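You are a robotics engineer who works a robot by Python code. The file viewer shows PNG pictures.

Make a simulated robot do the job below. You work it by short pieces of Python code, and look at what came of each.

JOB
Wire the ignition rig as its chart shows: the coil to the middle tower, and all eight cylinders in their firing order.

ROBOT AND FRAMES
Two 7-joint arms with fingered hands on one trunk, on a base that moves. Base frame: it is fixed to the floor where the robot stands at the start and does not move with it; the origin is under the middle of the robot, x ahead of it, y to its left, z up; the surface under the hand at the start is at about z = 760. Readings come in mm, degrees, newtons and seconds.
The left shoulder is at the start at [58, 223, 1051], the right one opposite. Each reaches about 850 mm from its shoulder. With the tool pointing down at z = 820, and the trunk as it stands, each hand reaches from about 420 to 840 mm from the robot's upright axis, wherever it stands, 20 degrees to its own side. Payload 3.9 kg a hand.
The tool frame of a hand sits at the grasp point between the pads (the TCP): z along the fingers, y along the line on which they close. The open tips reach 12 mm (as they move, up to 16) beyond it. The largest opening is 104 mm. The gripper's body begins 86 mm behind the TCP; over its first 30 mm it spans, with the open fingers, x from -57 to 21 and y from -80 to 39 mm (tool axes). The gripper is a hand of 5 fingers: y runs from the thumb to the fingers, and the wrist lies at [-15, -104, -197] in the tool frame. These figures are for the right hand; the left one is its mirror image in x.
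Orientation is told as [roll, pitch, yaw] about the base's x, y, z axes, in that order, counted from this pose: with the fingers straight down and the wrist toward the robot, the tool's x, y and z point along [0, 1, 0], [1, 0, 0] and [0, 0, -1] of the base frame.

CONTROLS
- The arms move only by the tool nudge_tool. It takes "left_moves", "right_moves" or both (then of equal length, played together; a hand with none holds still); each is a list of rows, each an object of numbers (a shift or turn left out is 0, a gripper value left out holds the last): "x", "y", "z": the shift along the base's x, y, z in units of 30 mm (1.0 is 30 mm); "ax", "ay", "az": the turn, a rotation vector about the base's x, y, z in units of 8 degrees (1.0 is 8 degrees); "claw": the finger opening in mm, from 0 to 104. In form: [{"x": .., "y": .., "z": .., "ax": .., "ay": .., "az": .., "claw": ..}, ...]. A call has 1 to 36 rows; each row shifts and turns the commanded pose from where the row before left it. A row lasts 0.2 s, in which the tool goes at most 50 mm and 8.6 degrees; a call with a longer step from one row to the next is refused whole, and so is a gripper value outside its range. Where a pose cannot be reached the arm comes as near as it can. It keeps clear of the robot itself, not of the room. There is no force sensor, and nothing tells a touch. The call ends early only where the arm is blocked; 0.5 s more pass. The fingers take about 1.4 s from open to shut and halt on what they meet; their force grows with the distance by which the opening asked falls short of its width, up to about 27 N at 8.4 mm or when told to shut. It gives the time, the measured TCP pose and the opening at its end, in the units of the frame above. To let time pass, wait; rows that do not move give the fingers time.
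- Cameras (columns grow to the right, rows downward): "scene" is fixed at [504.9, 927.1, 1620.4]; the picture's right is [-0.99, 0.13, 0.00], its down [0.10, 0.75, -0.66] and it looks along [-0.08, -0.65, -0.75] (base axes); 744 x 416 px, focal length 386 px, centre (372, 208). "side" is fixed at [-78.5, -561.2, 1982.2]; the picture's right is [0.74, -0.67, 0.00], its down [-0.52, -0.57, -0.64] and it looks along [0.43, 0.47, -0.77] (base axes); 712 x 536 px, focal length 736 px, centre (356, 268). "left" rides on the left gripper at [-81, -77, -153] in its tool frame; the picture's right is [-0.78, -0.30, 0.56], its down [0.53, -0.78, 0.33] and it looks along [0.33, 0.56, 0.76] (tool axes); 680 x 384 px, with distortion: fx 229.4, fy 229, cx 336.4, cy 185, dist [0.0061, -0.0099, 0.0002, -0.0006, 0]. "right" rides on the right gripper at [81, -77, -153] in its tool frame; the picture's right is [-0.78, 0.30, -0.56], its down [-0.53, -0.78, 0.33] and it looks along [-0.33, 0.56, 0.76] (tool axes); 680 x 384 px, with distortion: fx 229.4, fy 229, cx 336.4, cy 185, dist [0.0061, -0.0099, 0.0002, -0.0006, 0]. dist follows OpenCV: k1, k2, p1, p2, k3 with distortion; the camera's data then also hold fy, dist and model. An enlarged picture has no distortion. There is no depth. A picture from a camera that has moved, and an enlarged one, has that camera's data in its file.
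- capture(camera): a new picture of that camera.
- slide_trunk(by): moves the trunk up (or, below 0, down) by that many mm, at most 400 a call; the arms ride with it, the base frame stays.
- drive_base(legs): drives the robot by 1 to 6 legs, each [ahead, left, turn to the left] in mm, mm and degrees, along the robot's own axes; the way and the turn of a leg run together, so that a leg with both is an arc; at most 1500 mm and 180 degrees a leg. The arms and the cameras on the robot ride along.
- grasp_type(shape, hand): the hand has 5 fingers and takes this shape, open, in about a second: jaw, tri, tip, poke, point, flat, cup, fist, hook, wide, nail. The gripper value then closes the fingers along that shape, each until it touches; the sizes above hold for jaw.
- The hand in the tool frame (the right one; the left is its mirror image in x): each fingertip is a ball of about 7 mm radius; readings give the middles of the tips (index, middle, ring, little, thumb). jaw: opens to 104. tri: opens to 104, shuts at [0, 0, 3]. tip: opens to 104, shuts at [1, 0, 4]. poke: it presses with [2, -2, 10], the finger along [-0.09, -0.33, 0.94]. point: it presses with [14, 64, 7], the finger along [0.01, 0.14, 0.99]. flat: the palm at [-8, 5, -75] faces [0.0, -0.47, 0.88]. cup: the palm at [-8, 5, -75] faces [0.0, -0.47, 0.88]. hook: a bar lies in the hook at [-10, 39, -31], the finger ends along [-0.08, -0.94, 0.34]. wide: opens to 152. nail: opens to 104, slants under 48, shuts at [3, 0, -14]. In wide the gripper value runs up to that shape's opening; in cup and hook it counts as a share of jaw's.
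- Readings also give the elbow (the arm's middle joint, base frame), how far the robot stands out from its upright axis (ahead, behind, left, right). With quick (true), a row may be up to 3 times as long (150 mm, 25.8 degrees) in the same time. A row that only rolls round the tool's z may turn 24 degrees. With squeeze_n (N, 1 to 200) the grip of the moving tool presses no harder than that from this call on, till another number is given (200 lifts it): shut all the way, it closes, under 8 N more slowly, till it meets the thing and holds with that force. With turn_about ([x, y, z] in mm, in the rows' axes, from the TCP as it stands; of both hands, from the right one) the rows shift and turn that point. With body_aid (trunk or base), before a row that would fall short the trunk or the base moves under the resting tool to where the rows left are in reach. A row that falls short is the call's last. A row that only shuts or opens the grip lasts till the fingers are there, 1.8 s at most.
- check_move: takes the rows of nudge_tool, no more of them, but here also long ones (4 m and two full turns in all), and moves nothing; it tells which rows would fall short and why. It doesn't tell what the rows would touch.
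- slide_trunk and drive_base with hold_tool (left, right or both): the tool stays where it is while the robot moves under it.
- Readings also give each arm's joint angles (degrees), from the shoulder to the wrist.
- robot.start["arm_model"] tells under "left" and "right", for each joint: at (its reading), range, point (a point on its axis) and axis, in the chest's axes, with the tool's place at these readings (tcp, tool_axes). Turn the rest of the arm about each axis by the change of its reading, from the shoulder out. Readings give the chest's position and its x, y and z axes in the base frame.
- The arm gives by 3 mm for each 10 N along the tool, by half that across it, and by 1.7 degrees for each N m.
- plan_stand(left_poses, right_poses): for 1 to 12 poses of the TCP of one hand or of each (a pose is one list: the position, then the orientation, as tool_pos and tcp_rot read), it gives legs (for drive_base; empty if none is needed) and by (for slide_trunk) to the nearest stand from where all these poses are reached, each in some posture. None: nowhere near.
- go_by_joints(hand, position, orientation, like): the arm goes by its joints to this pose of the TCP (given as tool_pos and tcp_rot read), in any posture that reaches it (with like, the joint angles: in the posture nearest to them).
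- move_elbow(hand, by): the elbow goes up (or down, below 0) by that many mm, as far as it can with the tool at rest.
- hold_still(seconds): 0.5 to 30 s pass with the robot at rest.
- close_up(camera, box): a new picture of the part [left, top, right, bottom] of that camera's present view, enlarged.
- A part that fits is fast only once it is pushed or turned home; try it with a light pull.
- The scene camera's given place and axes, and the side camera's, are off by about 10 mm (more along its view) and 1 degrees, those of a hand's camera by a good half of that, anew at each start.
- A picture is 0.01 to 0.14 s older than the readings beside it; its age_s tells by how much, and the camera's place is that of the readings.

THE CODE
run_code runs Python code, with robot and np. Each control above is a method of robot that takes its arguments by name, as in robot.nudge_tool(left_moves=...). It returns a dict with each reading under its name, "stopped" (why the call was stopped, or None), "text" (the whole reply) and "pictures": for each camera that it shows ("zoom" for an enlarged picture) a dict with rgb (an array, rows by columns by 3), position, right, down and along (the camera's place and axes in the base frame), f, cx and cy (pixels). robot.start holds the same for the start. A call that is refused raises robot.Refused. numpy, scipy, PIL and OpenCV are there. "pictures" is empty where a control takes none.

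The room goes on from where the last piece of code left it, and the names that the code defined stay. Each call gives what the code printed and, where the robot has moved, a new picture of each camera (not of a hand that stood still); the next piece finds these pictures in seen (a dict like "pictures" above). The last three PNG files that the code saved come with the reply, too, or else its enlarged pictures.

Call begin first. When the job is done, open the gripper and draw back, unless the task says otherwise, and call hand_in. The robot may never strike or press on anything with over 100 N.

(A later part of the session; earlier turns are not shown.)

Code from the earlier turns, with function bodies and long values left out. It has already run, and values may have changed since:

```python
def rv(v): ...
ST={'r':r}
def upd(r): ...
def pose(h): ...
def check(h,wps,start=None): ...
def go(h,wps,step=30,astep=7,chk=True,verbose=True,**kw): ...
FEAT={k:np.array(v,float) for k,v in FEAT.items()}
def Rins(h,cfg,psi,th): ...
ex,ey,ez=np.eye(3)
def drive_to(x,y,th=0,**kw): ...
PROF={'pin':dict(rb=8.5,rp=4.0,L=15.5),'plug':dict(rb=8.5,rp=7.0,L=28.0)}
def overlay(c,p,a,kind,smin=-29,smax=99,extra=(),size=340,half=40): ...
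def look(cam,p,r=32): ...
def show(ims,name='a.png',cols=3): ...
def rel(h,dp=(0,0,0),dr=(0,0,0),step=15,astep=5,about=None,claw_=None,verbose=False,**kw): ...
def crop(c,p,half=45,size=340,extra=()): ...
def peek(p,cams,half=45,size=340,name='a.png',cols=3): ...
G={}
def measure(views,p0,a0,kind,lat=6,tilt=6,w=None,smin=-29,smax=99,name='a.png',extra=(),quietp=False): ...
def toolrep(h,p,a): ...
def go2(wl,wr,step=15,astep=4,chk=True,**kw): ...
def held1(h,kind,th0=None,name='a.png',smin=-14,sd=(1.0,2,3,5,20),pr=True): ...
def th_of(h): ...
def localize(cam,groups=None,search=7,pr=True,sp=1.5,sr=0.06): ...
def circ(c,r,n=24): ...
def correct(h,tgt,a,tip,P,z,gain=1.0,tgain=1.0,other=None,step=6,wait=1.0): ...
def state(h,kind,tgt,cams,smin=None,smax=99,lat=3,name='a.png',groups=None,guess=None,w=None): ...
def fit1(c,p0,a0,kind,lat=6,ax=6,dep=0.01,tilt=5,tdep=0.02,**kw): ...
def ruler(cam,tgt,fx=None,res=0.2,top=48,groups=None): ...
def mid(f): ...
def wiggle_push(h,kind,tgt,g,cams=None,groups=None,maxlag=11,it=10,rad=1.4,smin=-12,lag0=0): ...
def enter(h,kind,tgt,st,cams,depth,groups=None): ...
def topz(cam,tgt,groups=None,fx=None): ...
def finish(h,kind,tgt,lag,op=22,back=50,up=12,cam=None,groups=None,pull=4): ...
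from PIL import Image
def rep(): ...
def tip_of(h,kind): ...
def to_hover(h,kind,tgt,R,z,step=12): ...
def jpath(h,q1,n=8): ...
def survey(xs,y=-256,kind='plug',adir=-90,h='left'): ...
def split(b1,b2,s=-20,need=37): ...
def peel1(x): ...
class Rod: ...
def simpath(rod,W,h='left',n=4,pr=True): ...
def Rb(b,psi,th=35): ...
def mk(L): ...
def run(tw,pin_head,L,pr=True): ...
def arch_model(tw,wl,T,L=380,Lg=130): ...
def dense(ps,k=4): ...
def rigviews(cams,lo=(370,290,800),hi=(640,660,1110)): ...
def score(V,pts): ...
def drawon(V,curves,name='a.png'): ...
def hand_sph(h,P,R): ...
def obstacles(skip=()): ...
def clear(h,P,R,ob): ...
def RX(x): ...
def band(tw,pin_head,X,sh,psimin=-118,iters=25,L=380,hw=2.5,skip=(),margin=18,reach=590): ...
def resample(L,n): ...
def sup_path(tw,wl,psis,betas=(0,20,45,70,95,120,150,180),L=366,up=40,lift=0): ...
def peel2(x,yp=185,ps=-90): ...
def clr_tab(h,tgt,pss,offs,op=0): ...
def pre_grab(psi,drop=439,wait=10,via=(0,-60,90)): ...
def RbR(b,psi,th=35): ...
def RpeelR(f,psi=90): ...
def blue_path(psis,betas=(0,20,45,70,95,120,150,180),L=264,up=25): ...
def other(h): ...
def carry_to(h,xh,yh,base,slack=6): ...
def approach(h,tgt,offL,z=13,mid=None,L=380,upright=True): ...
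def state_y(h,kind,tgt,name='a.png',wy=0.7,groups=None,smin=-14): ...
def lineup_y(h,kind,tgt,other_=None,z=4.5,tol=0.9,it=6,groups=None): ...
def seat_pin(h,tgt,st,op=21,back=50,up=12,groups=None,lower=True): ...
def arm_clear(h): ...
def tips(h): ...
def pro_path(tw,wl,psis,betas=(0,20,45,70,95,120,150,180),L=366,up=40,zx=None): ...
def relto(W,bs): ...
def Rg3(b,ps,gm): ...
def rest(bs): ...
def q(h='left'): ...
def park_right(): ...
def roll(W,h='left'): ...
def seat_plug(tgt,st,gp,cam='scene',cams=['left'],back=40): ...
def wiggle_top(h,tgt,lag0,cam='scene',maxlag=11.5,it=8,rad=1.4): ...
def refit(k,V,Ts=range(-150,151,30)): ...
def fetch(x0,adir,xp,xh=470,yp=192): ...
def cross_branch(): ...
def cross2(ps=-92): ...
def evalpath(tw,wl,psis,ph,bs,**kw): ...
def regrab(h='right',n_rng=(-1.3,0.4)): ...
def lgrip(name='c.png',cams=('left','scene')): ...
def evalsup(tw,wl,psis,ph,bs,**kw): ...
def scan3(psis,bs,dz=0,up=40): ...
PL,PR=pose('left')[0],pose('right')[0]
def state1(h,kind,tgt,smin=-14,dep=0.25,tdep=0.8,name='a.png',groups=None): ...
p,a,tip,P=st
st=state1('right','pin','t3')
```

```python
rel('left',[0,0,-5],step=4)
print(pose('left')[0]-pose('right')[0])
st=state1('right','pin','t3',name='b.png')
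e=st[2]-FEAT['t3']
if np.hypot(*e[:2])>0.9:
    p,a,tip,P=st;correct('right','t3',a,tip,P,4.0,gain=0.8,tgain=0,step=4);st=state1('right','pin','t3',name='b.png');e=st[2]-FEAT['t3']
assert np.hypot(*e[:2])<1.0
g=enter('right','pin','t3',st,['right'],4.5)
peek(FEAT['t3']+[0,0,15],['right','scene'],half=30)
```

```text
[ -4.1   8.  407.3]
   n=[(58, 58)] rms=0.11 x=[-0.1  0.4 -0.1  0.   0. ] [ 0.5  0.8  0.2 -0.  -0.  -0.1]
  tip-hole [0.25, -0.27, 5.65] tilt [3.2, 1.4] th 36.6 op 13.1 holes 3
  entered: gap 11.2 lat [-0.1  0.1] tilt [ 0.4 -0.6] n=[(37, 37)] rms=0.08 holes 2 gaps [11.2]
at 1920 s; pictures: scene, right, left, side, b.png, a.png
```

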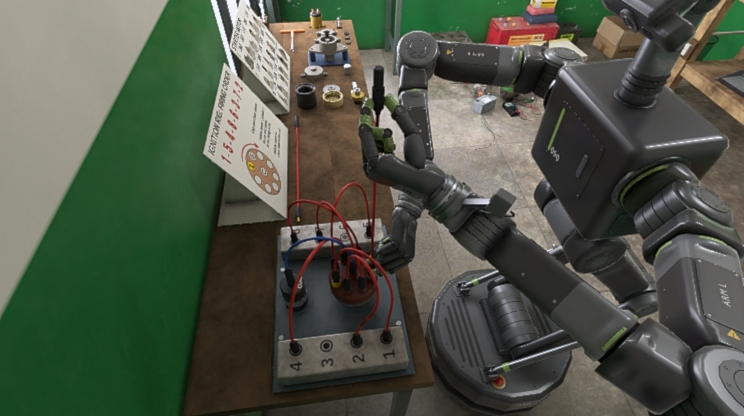

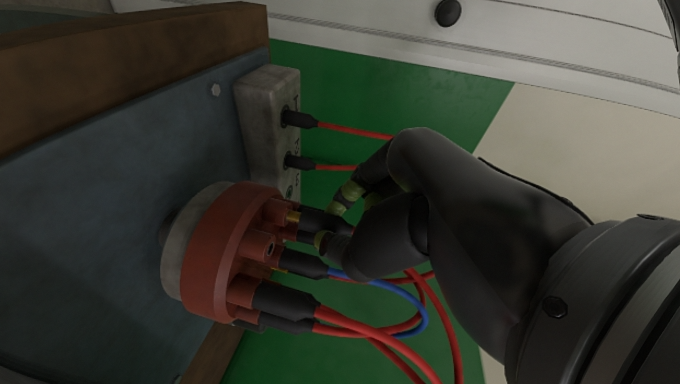

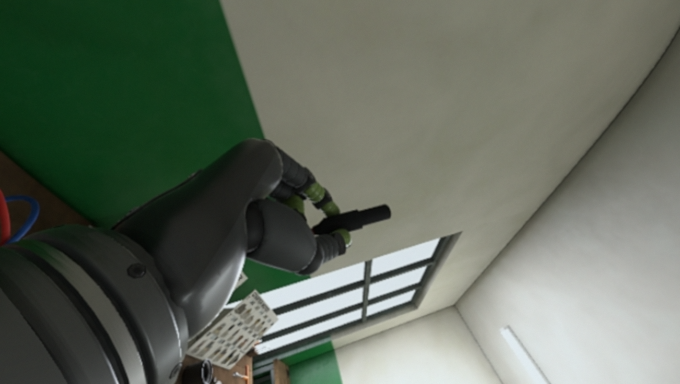

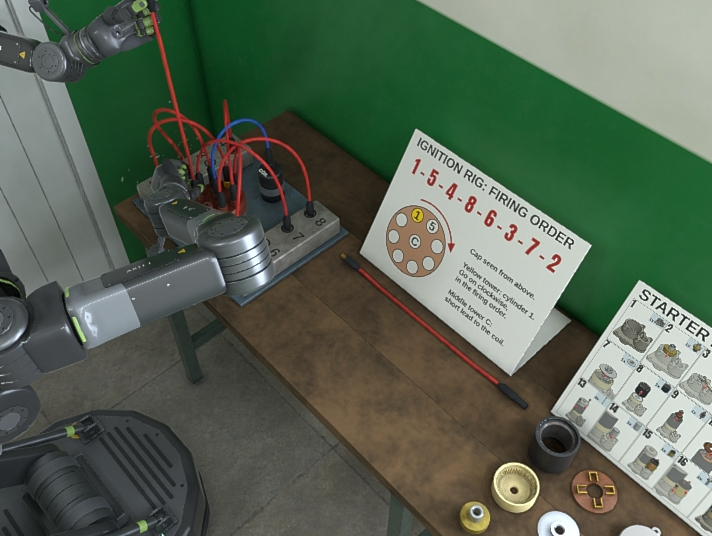

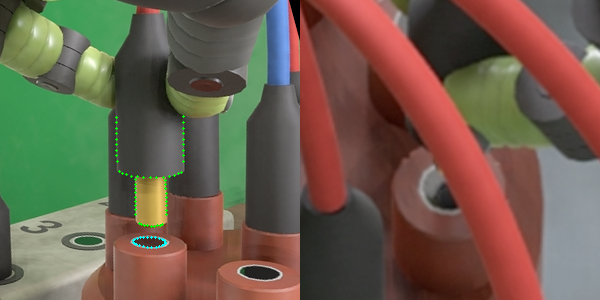

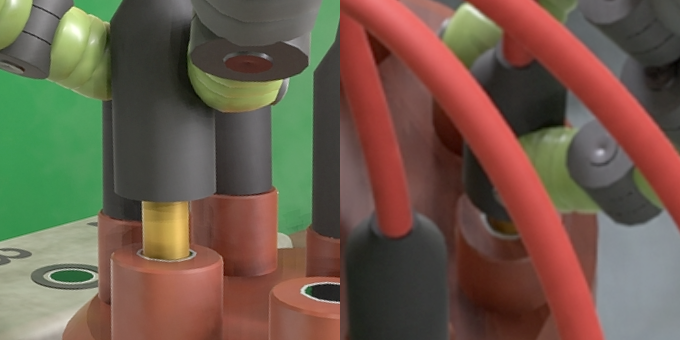

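```python
rel('left',[0,0,-13],step=4)
print(pose('left')[0]-pose('right')[0])
g,lag=wiggle_push('right','pin','t3',g,['right'],None,it=12)
Image.open('a.png').save('b.png')
if g<0.8: finish('right','pin','t3',lag,op=21,back=50,up=12)
rep()
```

```text
[ -5.6   5.6 403.3]
  gap 7.76 tilt [0.5, -0.7] lag 1.6 slip -0.0 wig 0 n=[(29, 31)] rms=0.06 holes 2 gaps [7.8]
  gap 4.99 tilt [0.8, -1.0] lag 3.2 slip 0.6 wig 0 n=[(29, 29)] rms=0.11 holes 2 gaps [5.0]
  gap 3.68 tilt [0.5, -0.7] lag 6.8 slip 0.7 wig 0 n=[(29, 29)] rms=0.08 holes 2 gaps [3.7]
  gap -0.39 tilt [0.1, -0.1] lag 8.4 slip -0.8 wig 1 n=[(29, 29)] rms=0.12 holes 2 gaps [-0.4]
  pressed top None [430.4 477.3 894.7]
  pulled top 41.5 [431.4 477.  894.8]
  free top 41.0
t 1932.3 base [-74.8, 382.5, 0.4] chest [-87.3, 382.7, 1154.1] [-269.0, 123.0]
  left [426.5, 484.5, 1308.4] [-125.1, 0.1, 10.3] op 14.2 q [108.8, 57.5, -102.3, 120.9, -45.9, -39.1, -109.0] elb [135.7, 871.6, 1200.0]
  right [381.7, 464.6, 908.6] [-57.0, -2.1, 102.3] op 18.9 q [96.8, 21.9, -119.1, 117.1, -3.5, -37.9, 35.0] elb [264.2, 52.6, 1164.4]
at 1932 s; pictures: scene, right, left, side, b.png, a.png
```

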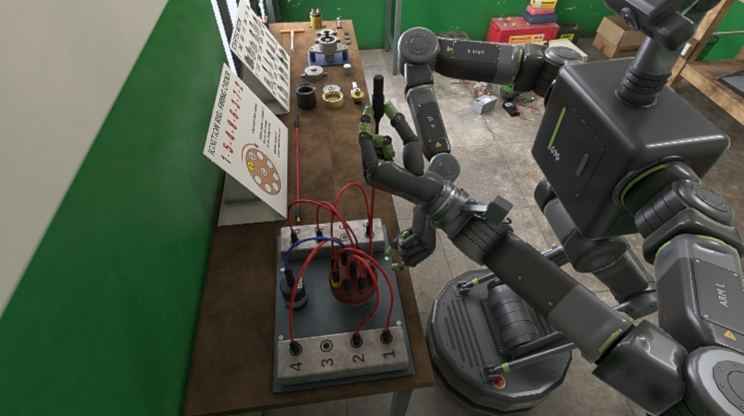

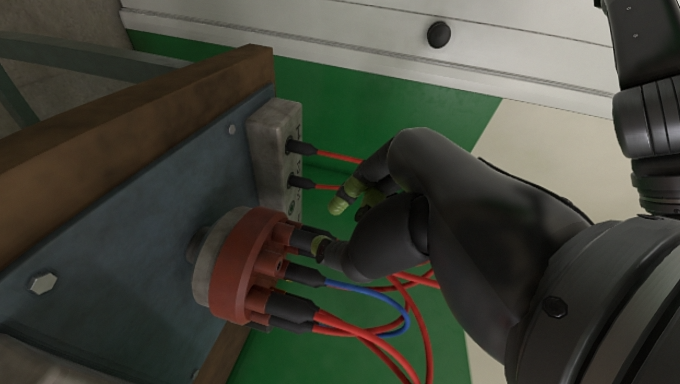

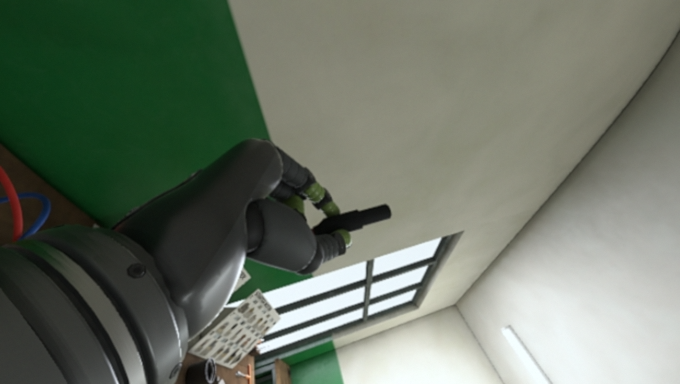

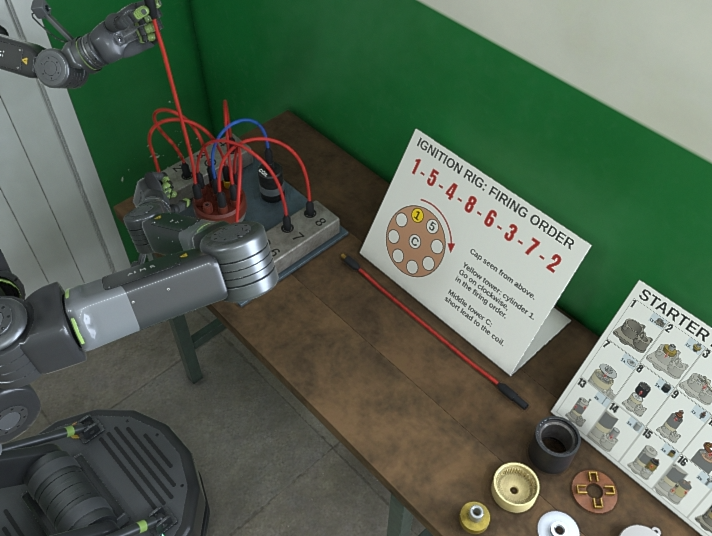

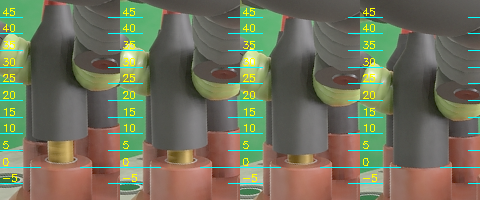

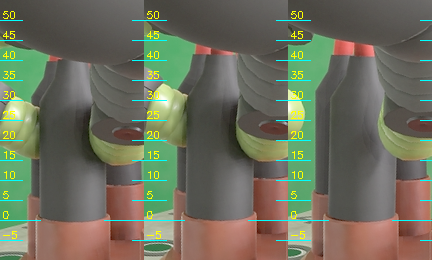

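```python
go('left',[([432,477,1295],Rb(0,-80))],step=5)
park_right()
drive_to(-15,415,hold_tool='left')
go('left',[([432,477,1295],Rb(0,-100))],astep=4)
upd(robot.move_elbow(hand='left',by=120))
rep();print(tips('left'))
ob=obstacles()
W=sup_path('t3','w3',[-100,-92,-80,-70,-70,-70,-70,-70],up=40)
We=W+[(FEAT['w3']+[0,0,66],Rins('left','A',-70,35)),(FEAT['w3']+[0,0,16],Rins('left','A',-70,35))]
print(check('left',We[1:])[1][:400])
held1('left','plug',sd=(2,3,3,4,8))
```

```text
left at [ 432.5  477.3 1295.1] [-125.1    0.1   10.3] err [0.5 0.3 0.1] [-0.1  0.1  0.3] q [106.5, 55.7, -102.4, 119.9, -47.9, -40.6, -108.7] elb [145.2, 864.7, 1196.1]
right at [ 416.3  139.4 1133.8] [-54.9  -0.3 125.3] err [ 1.1  1.9 -1.2] [0.2 0.3 0.3] q [129.4, 68.5, -118.0, 94.8, -21.8, 61.4, 46.5] elb [66.5, -138.8, 1229.4]
base [-14.3, 412.9, 0.3] L [432.6, 473.1, 1295.9] R [476.9, 169.3, 1134.9] out [514.0, 383.0, 546.0, 592.0] t 1941.0
left at [ 433.6  477.7 1293. ] [-125.2    0.   -10.1] err [ 1.6  0.7 -2. ] [-0.2  0.  -0.1] q [97.8, 58.2, -93.2, 120.8, -78.3, -28.3, -77.1] elb [196.8, 905.1, 1168.8]
t 1944.7 base [-14.4, 412.9, 0.3] chest [-28.1, 412.2, 1159.2] [-272.0, 119.0]
  left [432.5, 479.4, 1294.0] [-125.2, 0.0, -10.0] op 14.7 q [131.6, 48.9, -135.6, 120.8, -73.8, -51.4, -68.3] elb [194.6, 872.1, 1287.0]
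  right [476.7, 170.1, 1135.1] [-54.9, -0.3, 125.3] op 18.9 q [129.0, 68.6, -117.8, 94.7, -21.9, 61.4, 46.3] elb [129.8, -107.0, 1229.3]
25.417710361084847
left hand would fall short: row 9 (row 9: joint 6, 7 at its end (1 is at the shoulder); short by 32.0 mm and 0.0 degrees; another posture of the arm reaches the last pose; with body_aid the robot looks for a place from which the rows are in reach)
left fingertips at the last pose, as now bent (base frame): [[533.0, 595.0, 828.0], [532.0, 643.0, 870.0], [534.0, 640.0, 889.0], [536.0, 638.0, 901.0],
  t 1944.7 op 14.7 n=[(77, 81)] rms=0.14 left in tool: shoulder [-17.9   1.2  17.6] th 30.7 ay 1.8 grip s -22.6 axis pt [1.5 0.5 6.1]
at 1945 s; pictures: scene, right, left, side, a.png
```

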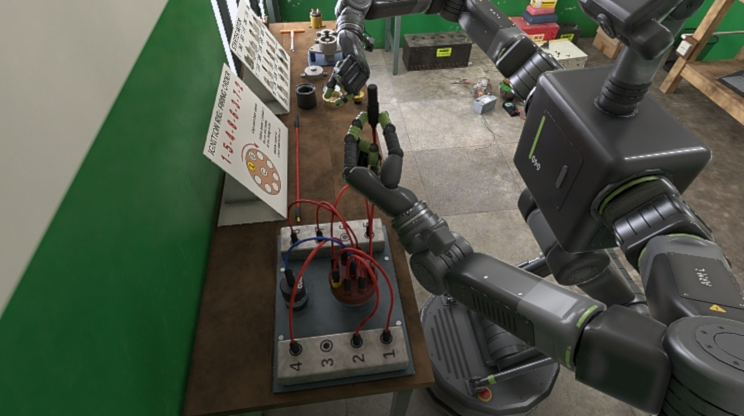

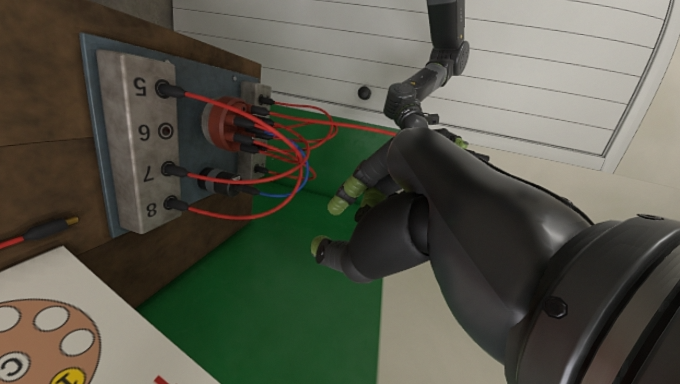

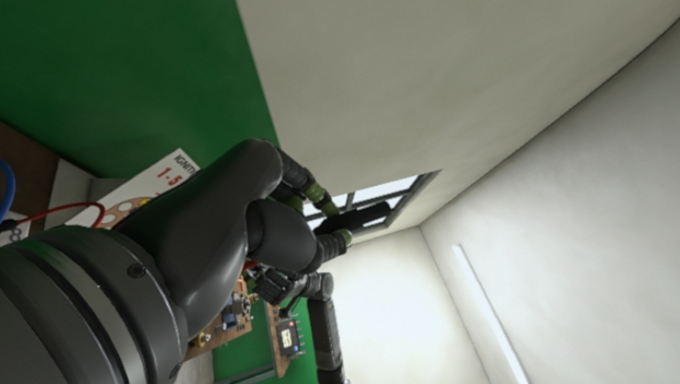

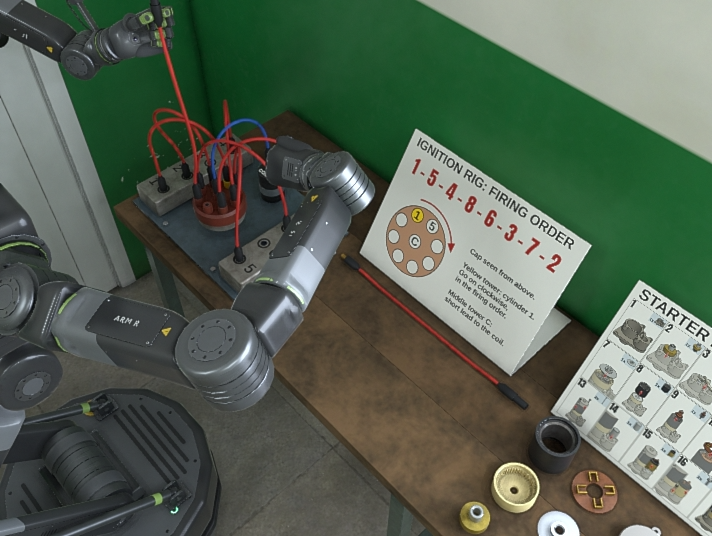

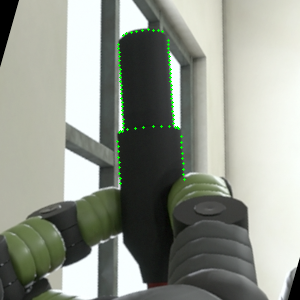

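```python
for pf in(-74,-70,-66):
    W=sup_path('t3','w3',[-100,-92,-80,-70,-70,pf,pf,pf],up=40)
    We=W+[(FEAT['w3']+[0,0,66],Rins('left','A',pf,35)),(FEAT['w3']+[0,0,10],Rins('left','A',pf,35))]
    for dz in(0,50,100,150):
        Wz=[(P+([0,0,dz] if i>=6 else [0,0,0]),R) for i,(P,R) in enumerate(We)]
        print(pf,dz,check('left',Wz[1:])[1][:130].split('\n')[0])
```

```text
-74 0 left hand would fall short: row 8, 9 (row 8: joint 6, 7 at its end (1 is at the shoulder); short by 18.0 mm and 0.0 degrees; the l
-74 50 left hand would fall short: row 9 (row 9: joint 6, 7 at its end (1 is at the shoulder); short by 28.0 mm and 0.0 degrees; another 
-74 100 every row is in reach
-74 150 every row is in reach
-70 0 left hand would fall short: row 9 (row 9: joint 6, 7 at its end (1 is at the shoulder); short by 39.0 mm and 0.0 degrees; another 
-70 50 every row is in reach
-70 100 every row is in reach
-70 150 every row is in reach
-66 0 left hand would fall short: row 9 (row 9: joint 7 at its end (1 is at the shoulder); short by 9.0 mm and 0.0 degrees; another post
-66 50 every row is in reach
-66 100 every row is in reach
-66 150 every row is in reach
at 1945 s; pictures: scene, side
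```

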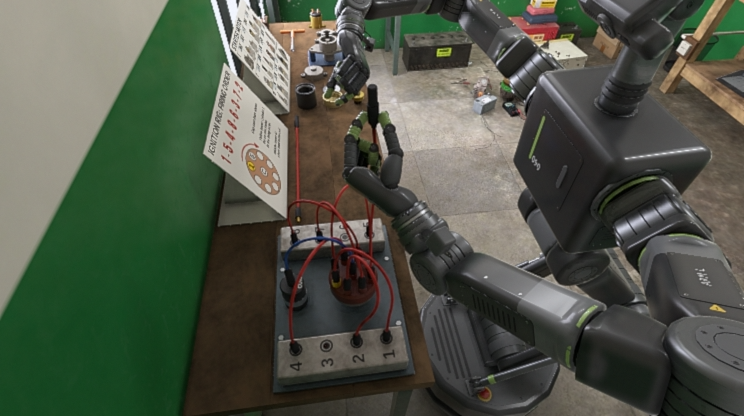

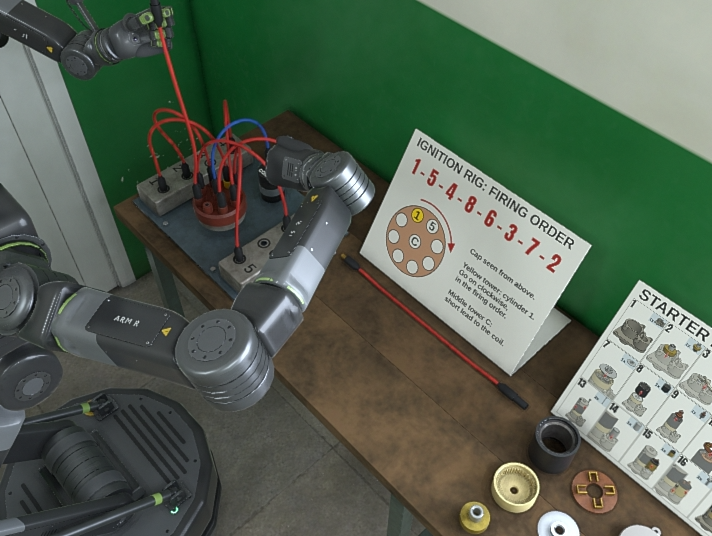

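```python
W=sup_path('t3','w3',[-100,-92,-80,-70,-70,-70,-70,-70],up=40)
roll(W[1:6])
rep();print(tips('left'));held1('left','plug',sd=(2,3,3,4,8))
```

```text
[468.3, 509.1, 1287.8] [ 132.9   59.  -126.3  125.   -45.2  -27.8  -81.5] [157.7, 912.8, 1260.9] arm clear 175
   [510.7, 554.6, 1255.1] [ 148.5   57.5 -136.1  125.    12.2  -22.7 -110.3] [127.9, 905.1, 1295.1] arm clear 212
   [541.8, 587.8, 1204.3] [ 146.7   55.5 -133.3  119.3   61.3  -27.6 -136.3] [137.8, 899.8, 1298.7] arm clear 218
   [566.0, 609.5, 1141.2] [ 130.4   57.7 -118.5  105.5  104.1  -38.5 -168. ] [166.6, 905.9, 1254.9] arm clear 214
   [572.1, 625.3, 1071.8] [ 101.3   56.3  -87.8   90.3  114.5  -62.3 -172.6] [209.0, 898.8, 1178.5] arm clear 206
t 1952.7 base [-14.4, 412.9, 0.3] chest [-26.6, 411.9, 1149.9] [-266.0, 125.0]
  left [572.1, 625.3, 1071.8] [54.9, 60.0, -160.0] op 12.9 q [101.3, 56.3, -87.8, 90.3, 114.5, -62.3, -172.6] elb [209.0, 898.8, 1178.5]
  right [476.6, 170.2, 1135.0] [-54.8, -0.3, 125.3] op 18.9 q [130.7, 68.5, -118.1, 94.7, -21.8, 61.9, 47.3] elb [130.5, -107.3, 1224.0]
25.976527866518264
  t 1952.7 op 12.9 n=[(75, 81)] rms=0.12 left in tool: shoulder [-18.    2.8  20.5] th 28.6 ay 1.4 grip s -24.0 axis pt [3.1 2.3 9. ]
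at 1953 s; pictures: scene, left, side, a.png
```

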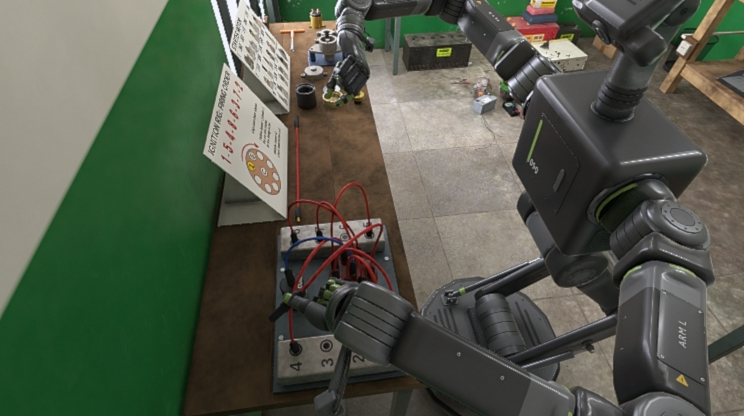

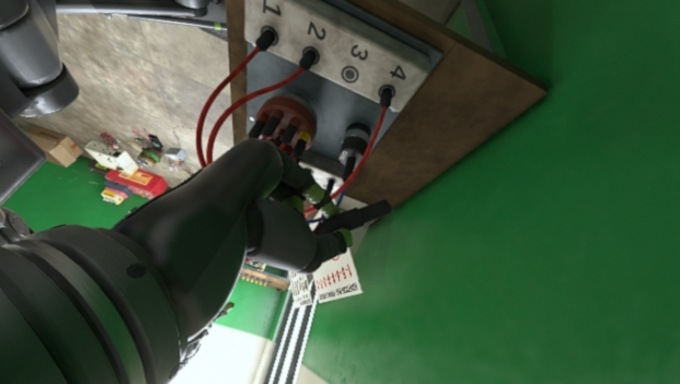

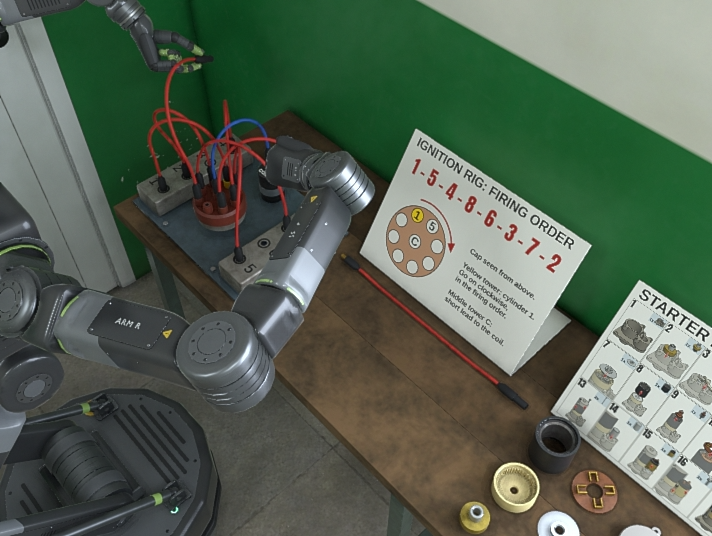

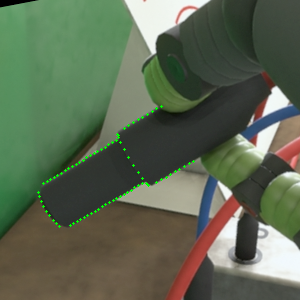

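```python
P,R=pose('left');p0=P+R@G['left'][0];a0=R@G['left'][1]
vs=[look(c,p0,45) for c in ['left','scene','side']]
p,a,fits=measure(vs,p0,a0,'plug',lat=5,name='b.png',smin=[-12,-8,-8]);toolrep('left',p,a)
print(ST['r']['left_fingertips'])
peek(P,['left','scene','side'],half=40)
```

```text
boot [ 593.2  630.2 1058.1] axis% [ 77.8  33.6 -53. ] miss [(-0.1, -0.4), (0.1, 0.5), (-0.1, -0.2)] ang [0.7, -0.6, 1.4] ['n=[(74, 79)] rms=0.18', 'n=[(65, 71)] rms=0.18', 'n=[(52, 59)] rms=0.13']
left in tool: shoulder [-19.3   1.1  16.7] th 32.3 ay 2.1 grip s -23.4 axis pt [0.5 0.3 4.3]
[[-0.6, 12.1, 4.3], [7.9, -1.4, -59.6], [25.2, -4.3, -65.8], [36.8, -5.2, -71.0], [-3.1, -13.7, 2.6]]
at 1953 s; pictures: b.png, a.png
```

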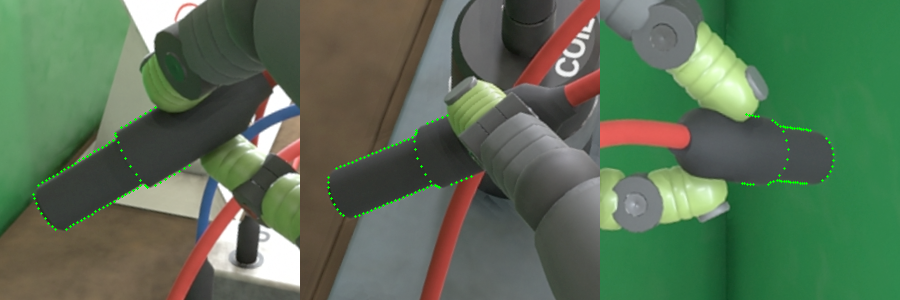

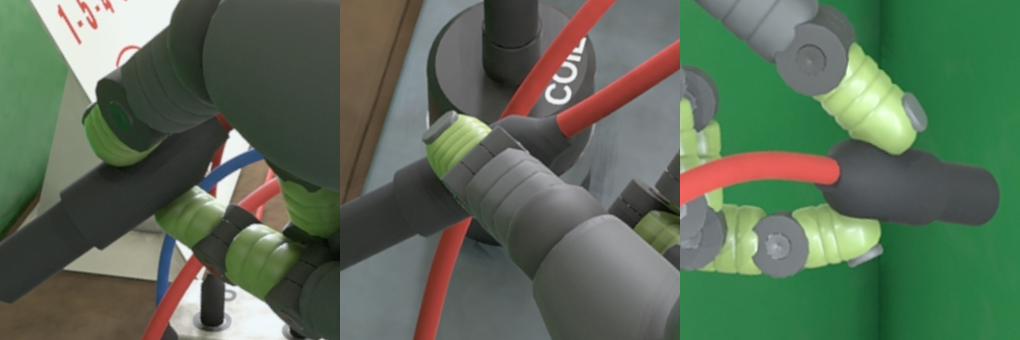

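```python
r=upd(robot.slide_trunk(by=-80,hold_tool='left'));print(r.get('stopped'));rep()
We=W+[(FEAT['w3']+[0,0,66],Rins('left','A',-70,35)),(FEAT['w3']+[0,0,10],Rins('left','A',-70,35))]
print(check('left',We[6:])[1][:200])
roll(W[6:])
print(tips('left'))
P,R=pose('left');p0=P+R@G['left'][0];a0=R@G['left'][1]
peek(p0,['left','scene','side'],half=60)
```

```text
None
t 1954.7 base [-14.4, 412.9, 0.3] chest [1.1, 413.2, 1070.9] [-186.0, 205.0]
  left [571.8, 624.7, 1071.3] [54.8, 60.0, -160.0] op 13.8 q [113.1, 56.5, -81.6, 91.0, 115.9, -72.5, -166.4] elb [225.9, 898.1, 1118.5]
  right [476.8, 169.8, 1053.6] [-54.7, -0.3, 125.3] op 18.9 q [95.8, 73.1, -65.4, 100.2, -39.7, 69.0, 63.4] elb [151.8, -118.9, 1068.6]
every row is in reach
left fingertips at the last pose, as now bent (base frame): [[534.0, 593.0, 821.0], [531.0, 642.0, 865.0], [534.0, 639.0, 882.0], [536.0, 636.0, 895.0], [558.0, 604.0, 820.0]]
   [564.0, 618.8, 991.9] [ 103.1   50.   -81.    74.2  132.2  -85.2 -164.7] [263.9, 872.0, 1087.1] arm clear 187
   [546.4, 601.2, 931.7] [  91.2   41.6  -75.2   58.3  142.7  -98.9 -156.1] [293.0, 841.1, 1037.3] arm clear 157
25.695330315059195
at 1958 s; pictures: scene, right, left, side, a.png
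```

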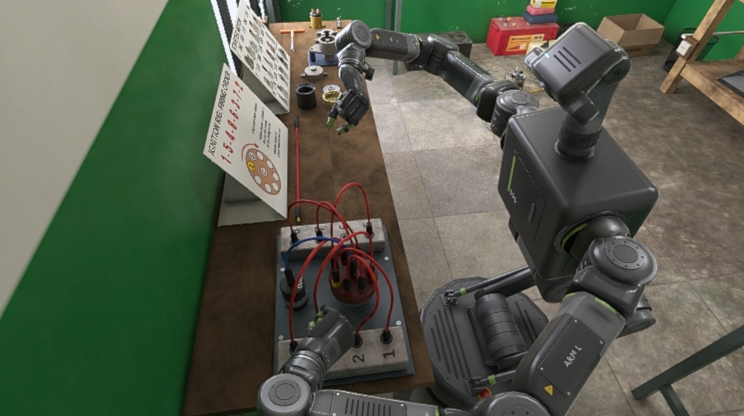

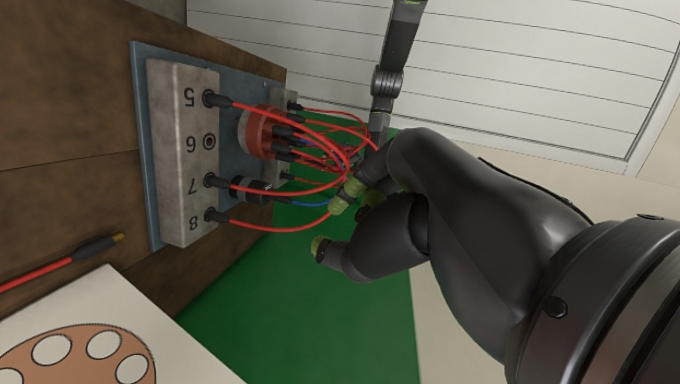

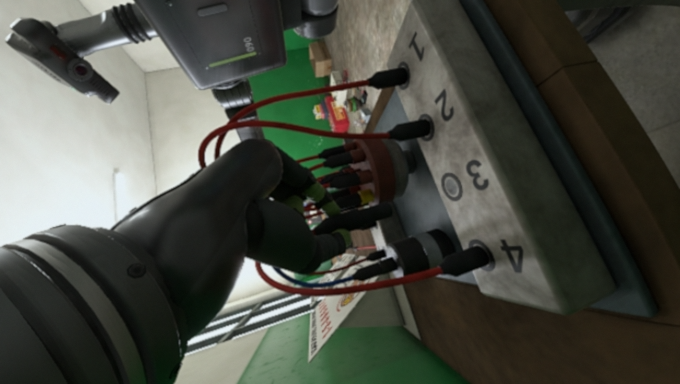

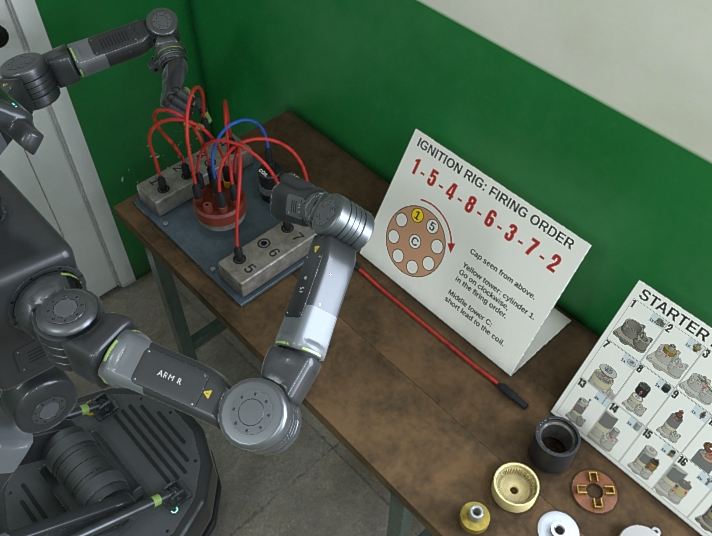

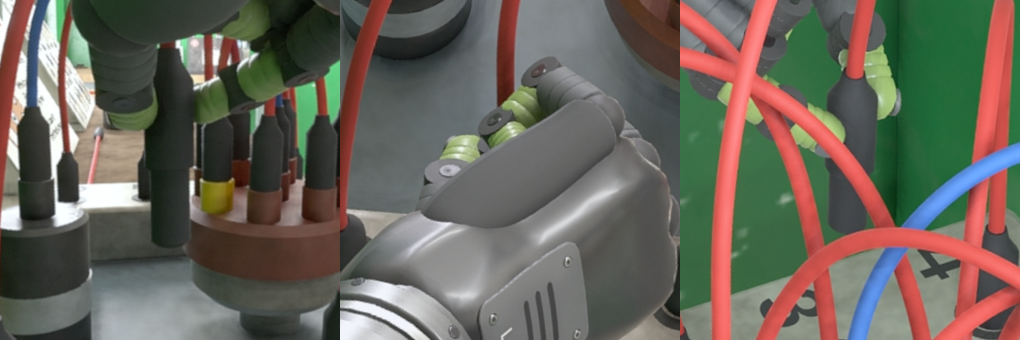

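```python
gp=[['t6'],['w3']]
st=state('left','plug','w3',['left','side'],smin=[-12,-12],name='b.png',groups=gp)
print(localize('left',gp,pr=True)[1:])
to_hover('left','plug','w3',Rins('left','A',-70,34),16)
st=state('left','plug','w3',['left','side'],smin=[-12,-12],groups=gp)
print(localize('left',gp,pr=True)[1:])
```

```text
boot [547.  599.7 907.2] axis% [ -0.2   6.9 -99.8] miss [(0.0, 0.1), (0.1, -0.7)] ang [-0.0, -0.0] ['n=[(76, 79)] rms=0.21', 'n=[(46, 73)] rms=0.14']
  tip-hole [3.57, 0.24, 64.89] shoulder-hole [3.6, -1.7, 92.5] tilt [-0.1, 3.9] | th 31.5 ay -0.9 s -21.6 axpt [0.2 1.3 3.9] op 13.8 holes [1, 99]
  loc left [0.76, 0.48, -0.85] [0.0, -0.0, -0.0] {'w3': 0.0}
(array([ 0.8,  0.5, -0.8,  0. , -0. , -0. ]), 1)
left at [541.5 601.5 881.9] [  56.4    0.1 -160. ] err [-2.1 -1.1 -0.3] [-0.3 -0.2 -0. ] q [83.9, 41.7, -71.7, 58.5, 139.9, -97.3, -160.5] elb [286.9, 840.9, 1003.7]
boot [542.8 600.  858.7] axis% [ -1.5   6.  -99.8] miss [(0.0, 0.0), (0.0, -0.1)] ang [-0.0, -0.0] ['n=[(77, 79)] rms=0.17', 'n=[(40, 73)] rms=0.20']
  tip-hole [-1.02, 0.39, 16.35] shoulder-hole [-0.6, -1.3, 44.0] tilt [-0.9, 3.4] | th 30.1 ay -0.3 s -22.2 axpt [ 0.  -0.5  3.5] op 13.8 holes [1, 99]
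  loc left [-0.1, -0.27, 0.7] [-0.0, 0.0, -0.0] {'w3': 0.0}
(array([-0.1, -0.3,  0.7, -0. ,  0. , -0. ]), 1)
at 1961 s; pictures: scene, left, side, b.png, a.png
```

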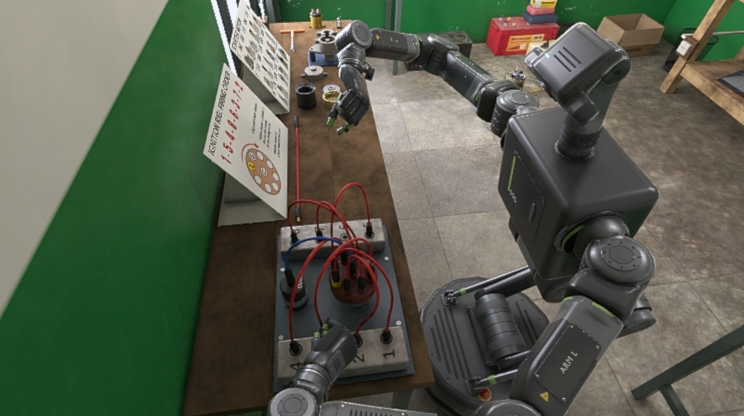

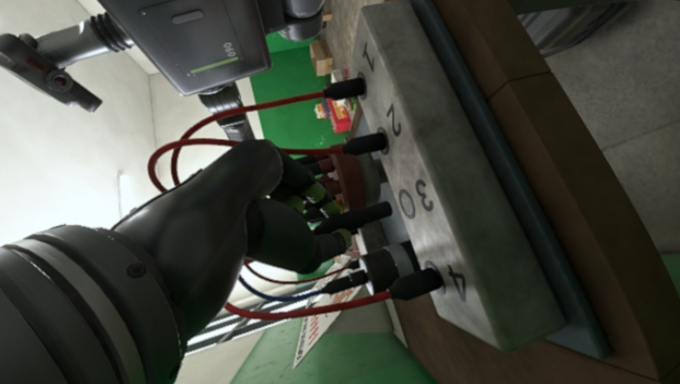

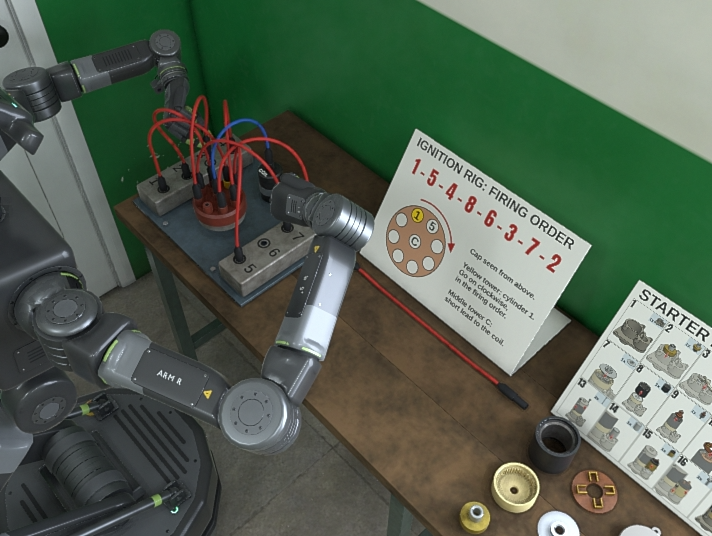

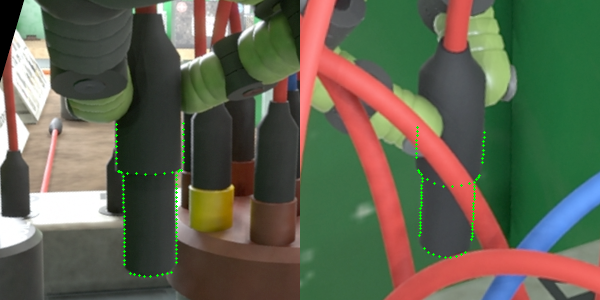

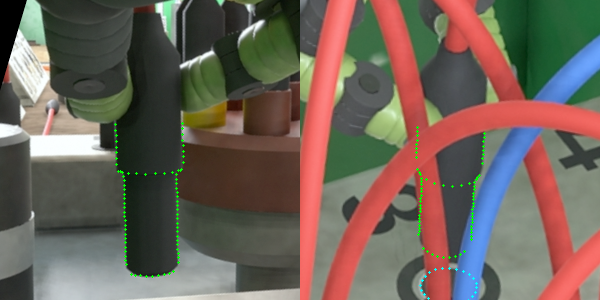

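```python
print([j['range'] for j in robot.start['arm_model']['left']['joints']] if 'joints' in robot.start['arm_model']['left'] else robot.start['arm_model']['left'].keys())
p,a,tip,P=st
dr=np.degrees(np.cross(a,-ez));Pn,Rn=pose('left')
print(check('left',[(Pn+[0,0,-12],rv(dr)@Rn),(Pn+[0,0,-55],rv(dr)@Rn)])[1][:200])
correct('left','w3',a,tip,P,5,gain=1,tgain=1,step=5)
st=state('left','plug','w3',['left','side'],smin=[-12,-12],groups=gp,name='b.png')
G0=G['left'];st1=state1('left','plug','w3',smin=-12,groups=gp);G['left']=G0
rep()
```

```text
dict_keys(['at', 'range', 'point', 'axis', 'slides', 'tcp', 'tool_axes'])
every row is in reach
left fingertips at the last pose, as now bent (base frame): [[533.0, 595.0, 825.0], [529.0, 647.0, 865.0], [532.0, 645.0, 883.0], [534.0, 644.0, 896.0], [557.0, 605.0, 824.0]]
boot [544.1 603.6 847.5] axis% [  -0.1   -2.8 -100. ] miss [(1.0, 1.5), (0.1, -0.5)] ang [0.2, 0.0] ['n=[(76, 79)] rms=0.18', 'n=[(37, 73)] rms=0.25']
  tip-hole [0.67, 1.52, 5.16] shoulder-hole [0.7, 2.3, 32.9] tilt [-0.1, -1.6] | th 32.0 ay 0.4 s -22.3 axpt [-1.3 -1.6  1.4] op 13.8 holes [0, 99]
   n=[(78, 79)] rms=0.15 x=[-1.  -2.2  2.1 -0.1 -0.2] [0. 0. 0. 0. 0. 0.]
  tip-hole [-0.57, -0.77, 3.17] tilt [-0.2, -1.7] th 32.1 op 13.8 holes 0
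t 1962.8 base [-14.4, 412.9, 0.3] chest [1.6, 413.0, 1069.6] [-186.0, 205.0]
  left [542.4, 604.2, 871.7] [59.5, -0.2, -159.9] op 13.8 q [80.0, 41.3, -67.8, 56.7, 139.2, -98.2, -163.7] elb [284.8, 839.4, 988.5]
  right [477.3, 169.7, 1053.2] [-54.6, -0.4, 125.3] op 18.9 q [96.0, 73.1, -65.4, 100.2, -39.7, 69.0, 63.5] elb [156.3, -118.0, 1066.9]
at 1963 s; pictures: scene, left, side, b.png, a.png
```

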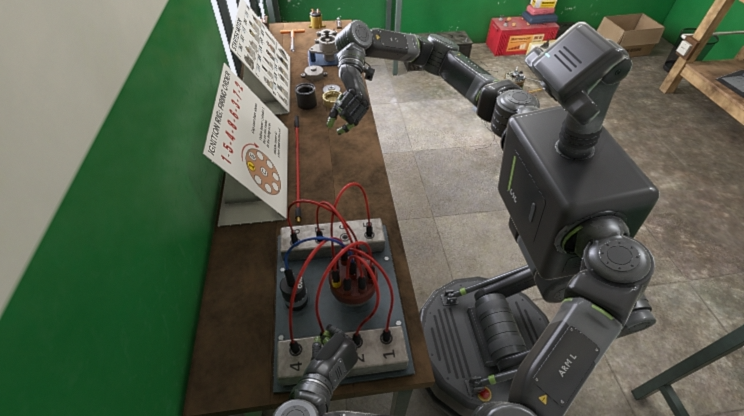

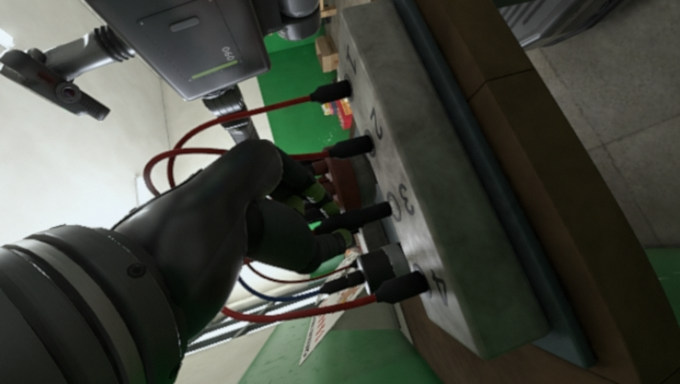

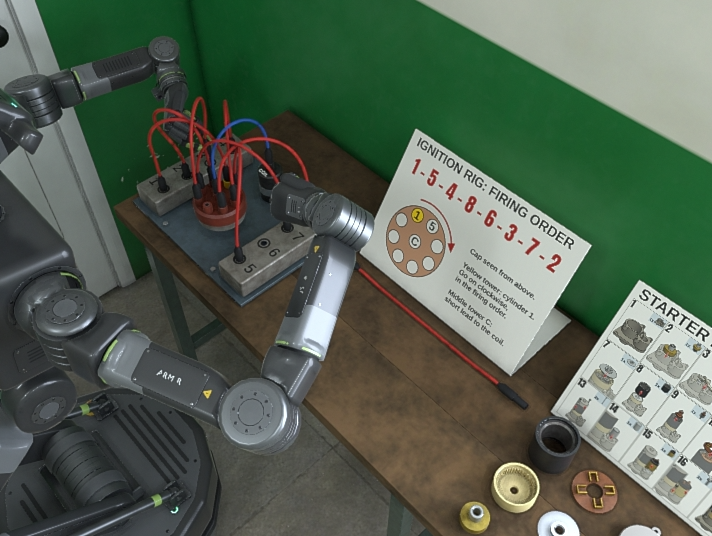

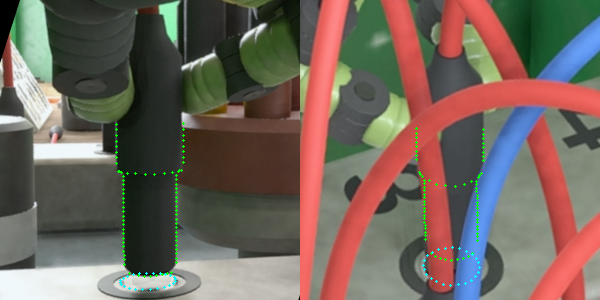

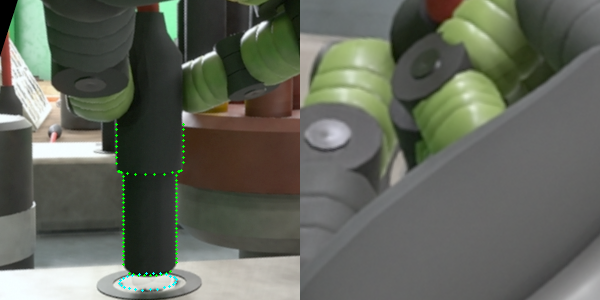

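```python
G['left']=(0.5*(G0[0]+pose('left')[1].T@(st1[0]-pose('left')[0])),G0[1])
z0=pose('left')[0][2]
g=enter('left','plug','w3',st1,['left'],8,groups=gp)
print(pose('left')[0],z0-pose('left')[0][2])
peek(FEAT['w3']+[0,0,22],['left','side'],half=40)
```

```text
entered: gap 20.6 lat [ 0.3 -0. ] tilt [ 0. -0.] n=[(50, 52)] rms=0.12 holes 1 gaps [20.6]
[543.6 605.2 860.3] 11.400000000000091
at 1964 s; pictures: scene, left, side, a.png
```

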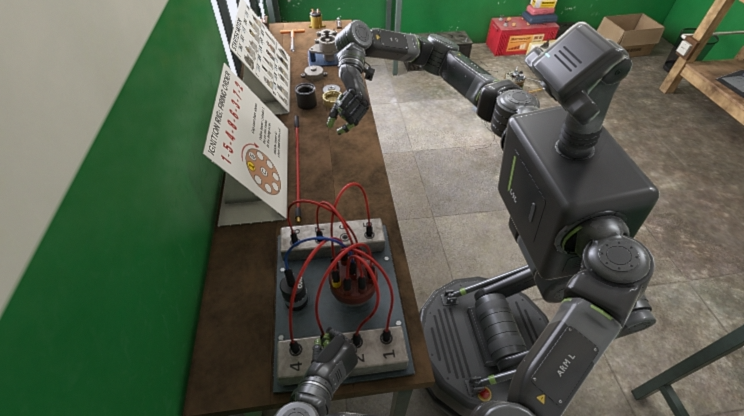

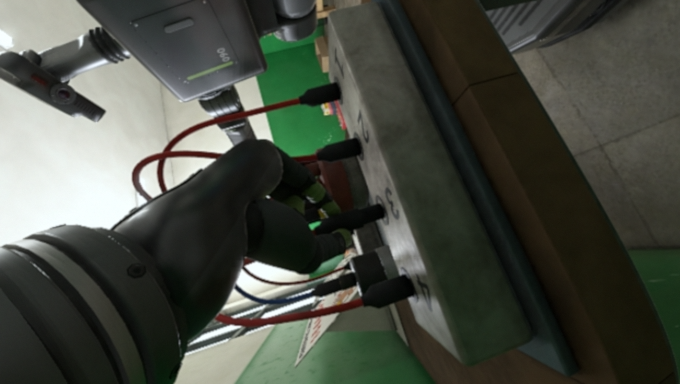

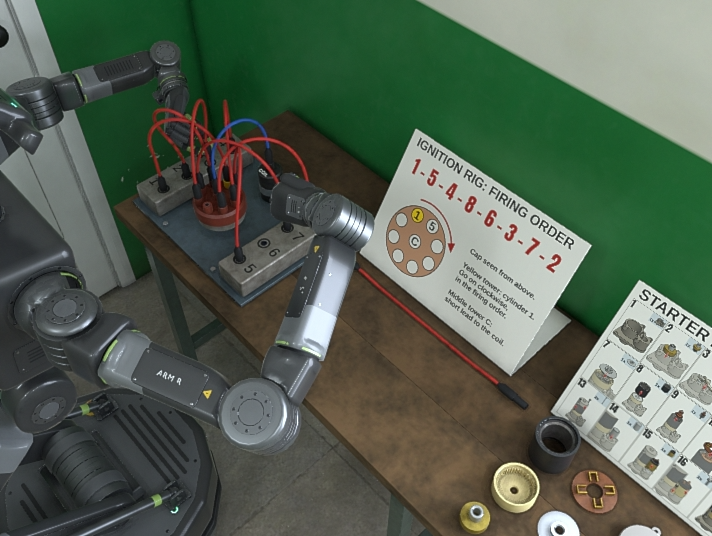

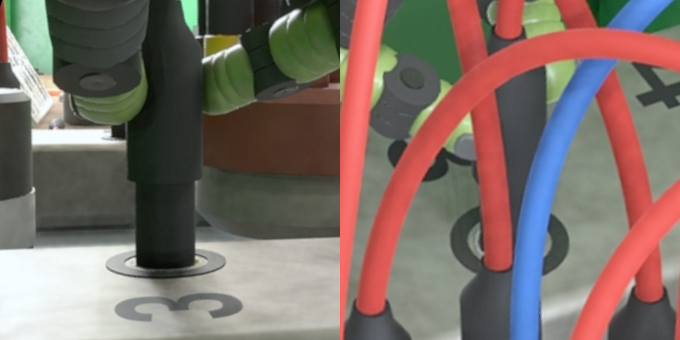

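```python
g,lag=wiggle_push('left','plug','w3',g,['left'],groups=gp,it=14)
Image.open('a.png').save('b.png')
print(pose('left')[0],q('left'),topz('left','w3',gp),topz('side','w3'))
show([ruler('left','w3',groups=gp,res=0.2,top=55),ruler('side','w3',res=0.2,top=55),ruler('left','w2',groups=gp,res=0.2,top=55),ruler('left','w4',groups=gp,res=0.2,top=55)],cols=4)
```

```text
gap 17.98 tilt [-1.4, 0.1] lag 1.4 slip 0.9 wig 0 n=[(45, 48)] rms=0.15 holes 1 gaps [18.0]
  gap 14.96 tilt [-0.1, 0.0] lag 3.9 slip 0.4 wig 0 n=[(40, 44)] rms=0.13 holes 1 gaps [15.0]
  gap 11.25 tilt [-0.4, 0.0] lag 3.8 slip 1.8 wig 0 n=[(34, 36)] rms=0.17 holes 1 gaps [11.3]
  gap 9.75 tilt [0.2, -0.0] lag 5.4 slip 3.7 wig 0 n=[(31, 32)] rms=0.19 holes 1 gaps [9.7]
  gap 4.80 tilt [0.3, -0.0] lag 7.7 slip 1.5 wig 1 n=[(28, 30)] rms=0.20 holes 1 gaps [4.8]
  gap -0.69 tilt [0.0, -0.0] lag 7.0 slip -0.0 wig 0 n=[(28, 28)] rms=0.17 holes 0 gaps [-0.7]
[541.9 604.8 839. ] [  76.6   39.7  -66.9   53.8  137.3  -98.  -167.8] None 42.5
at 1971 s; pictures: scene, left, side, b.png, a.png
```

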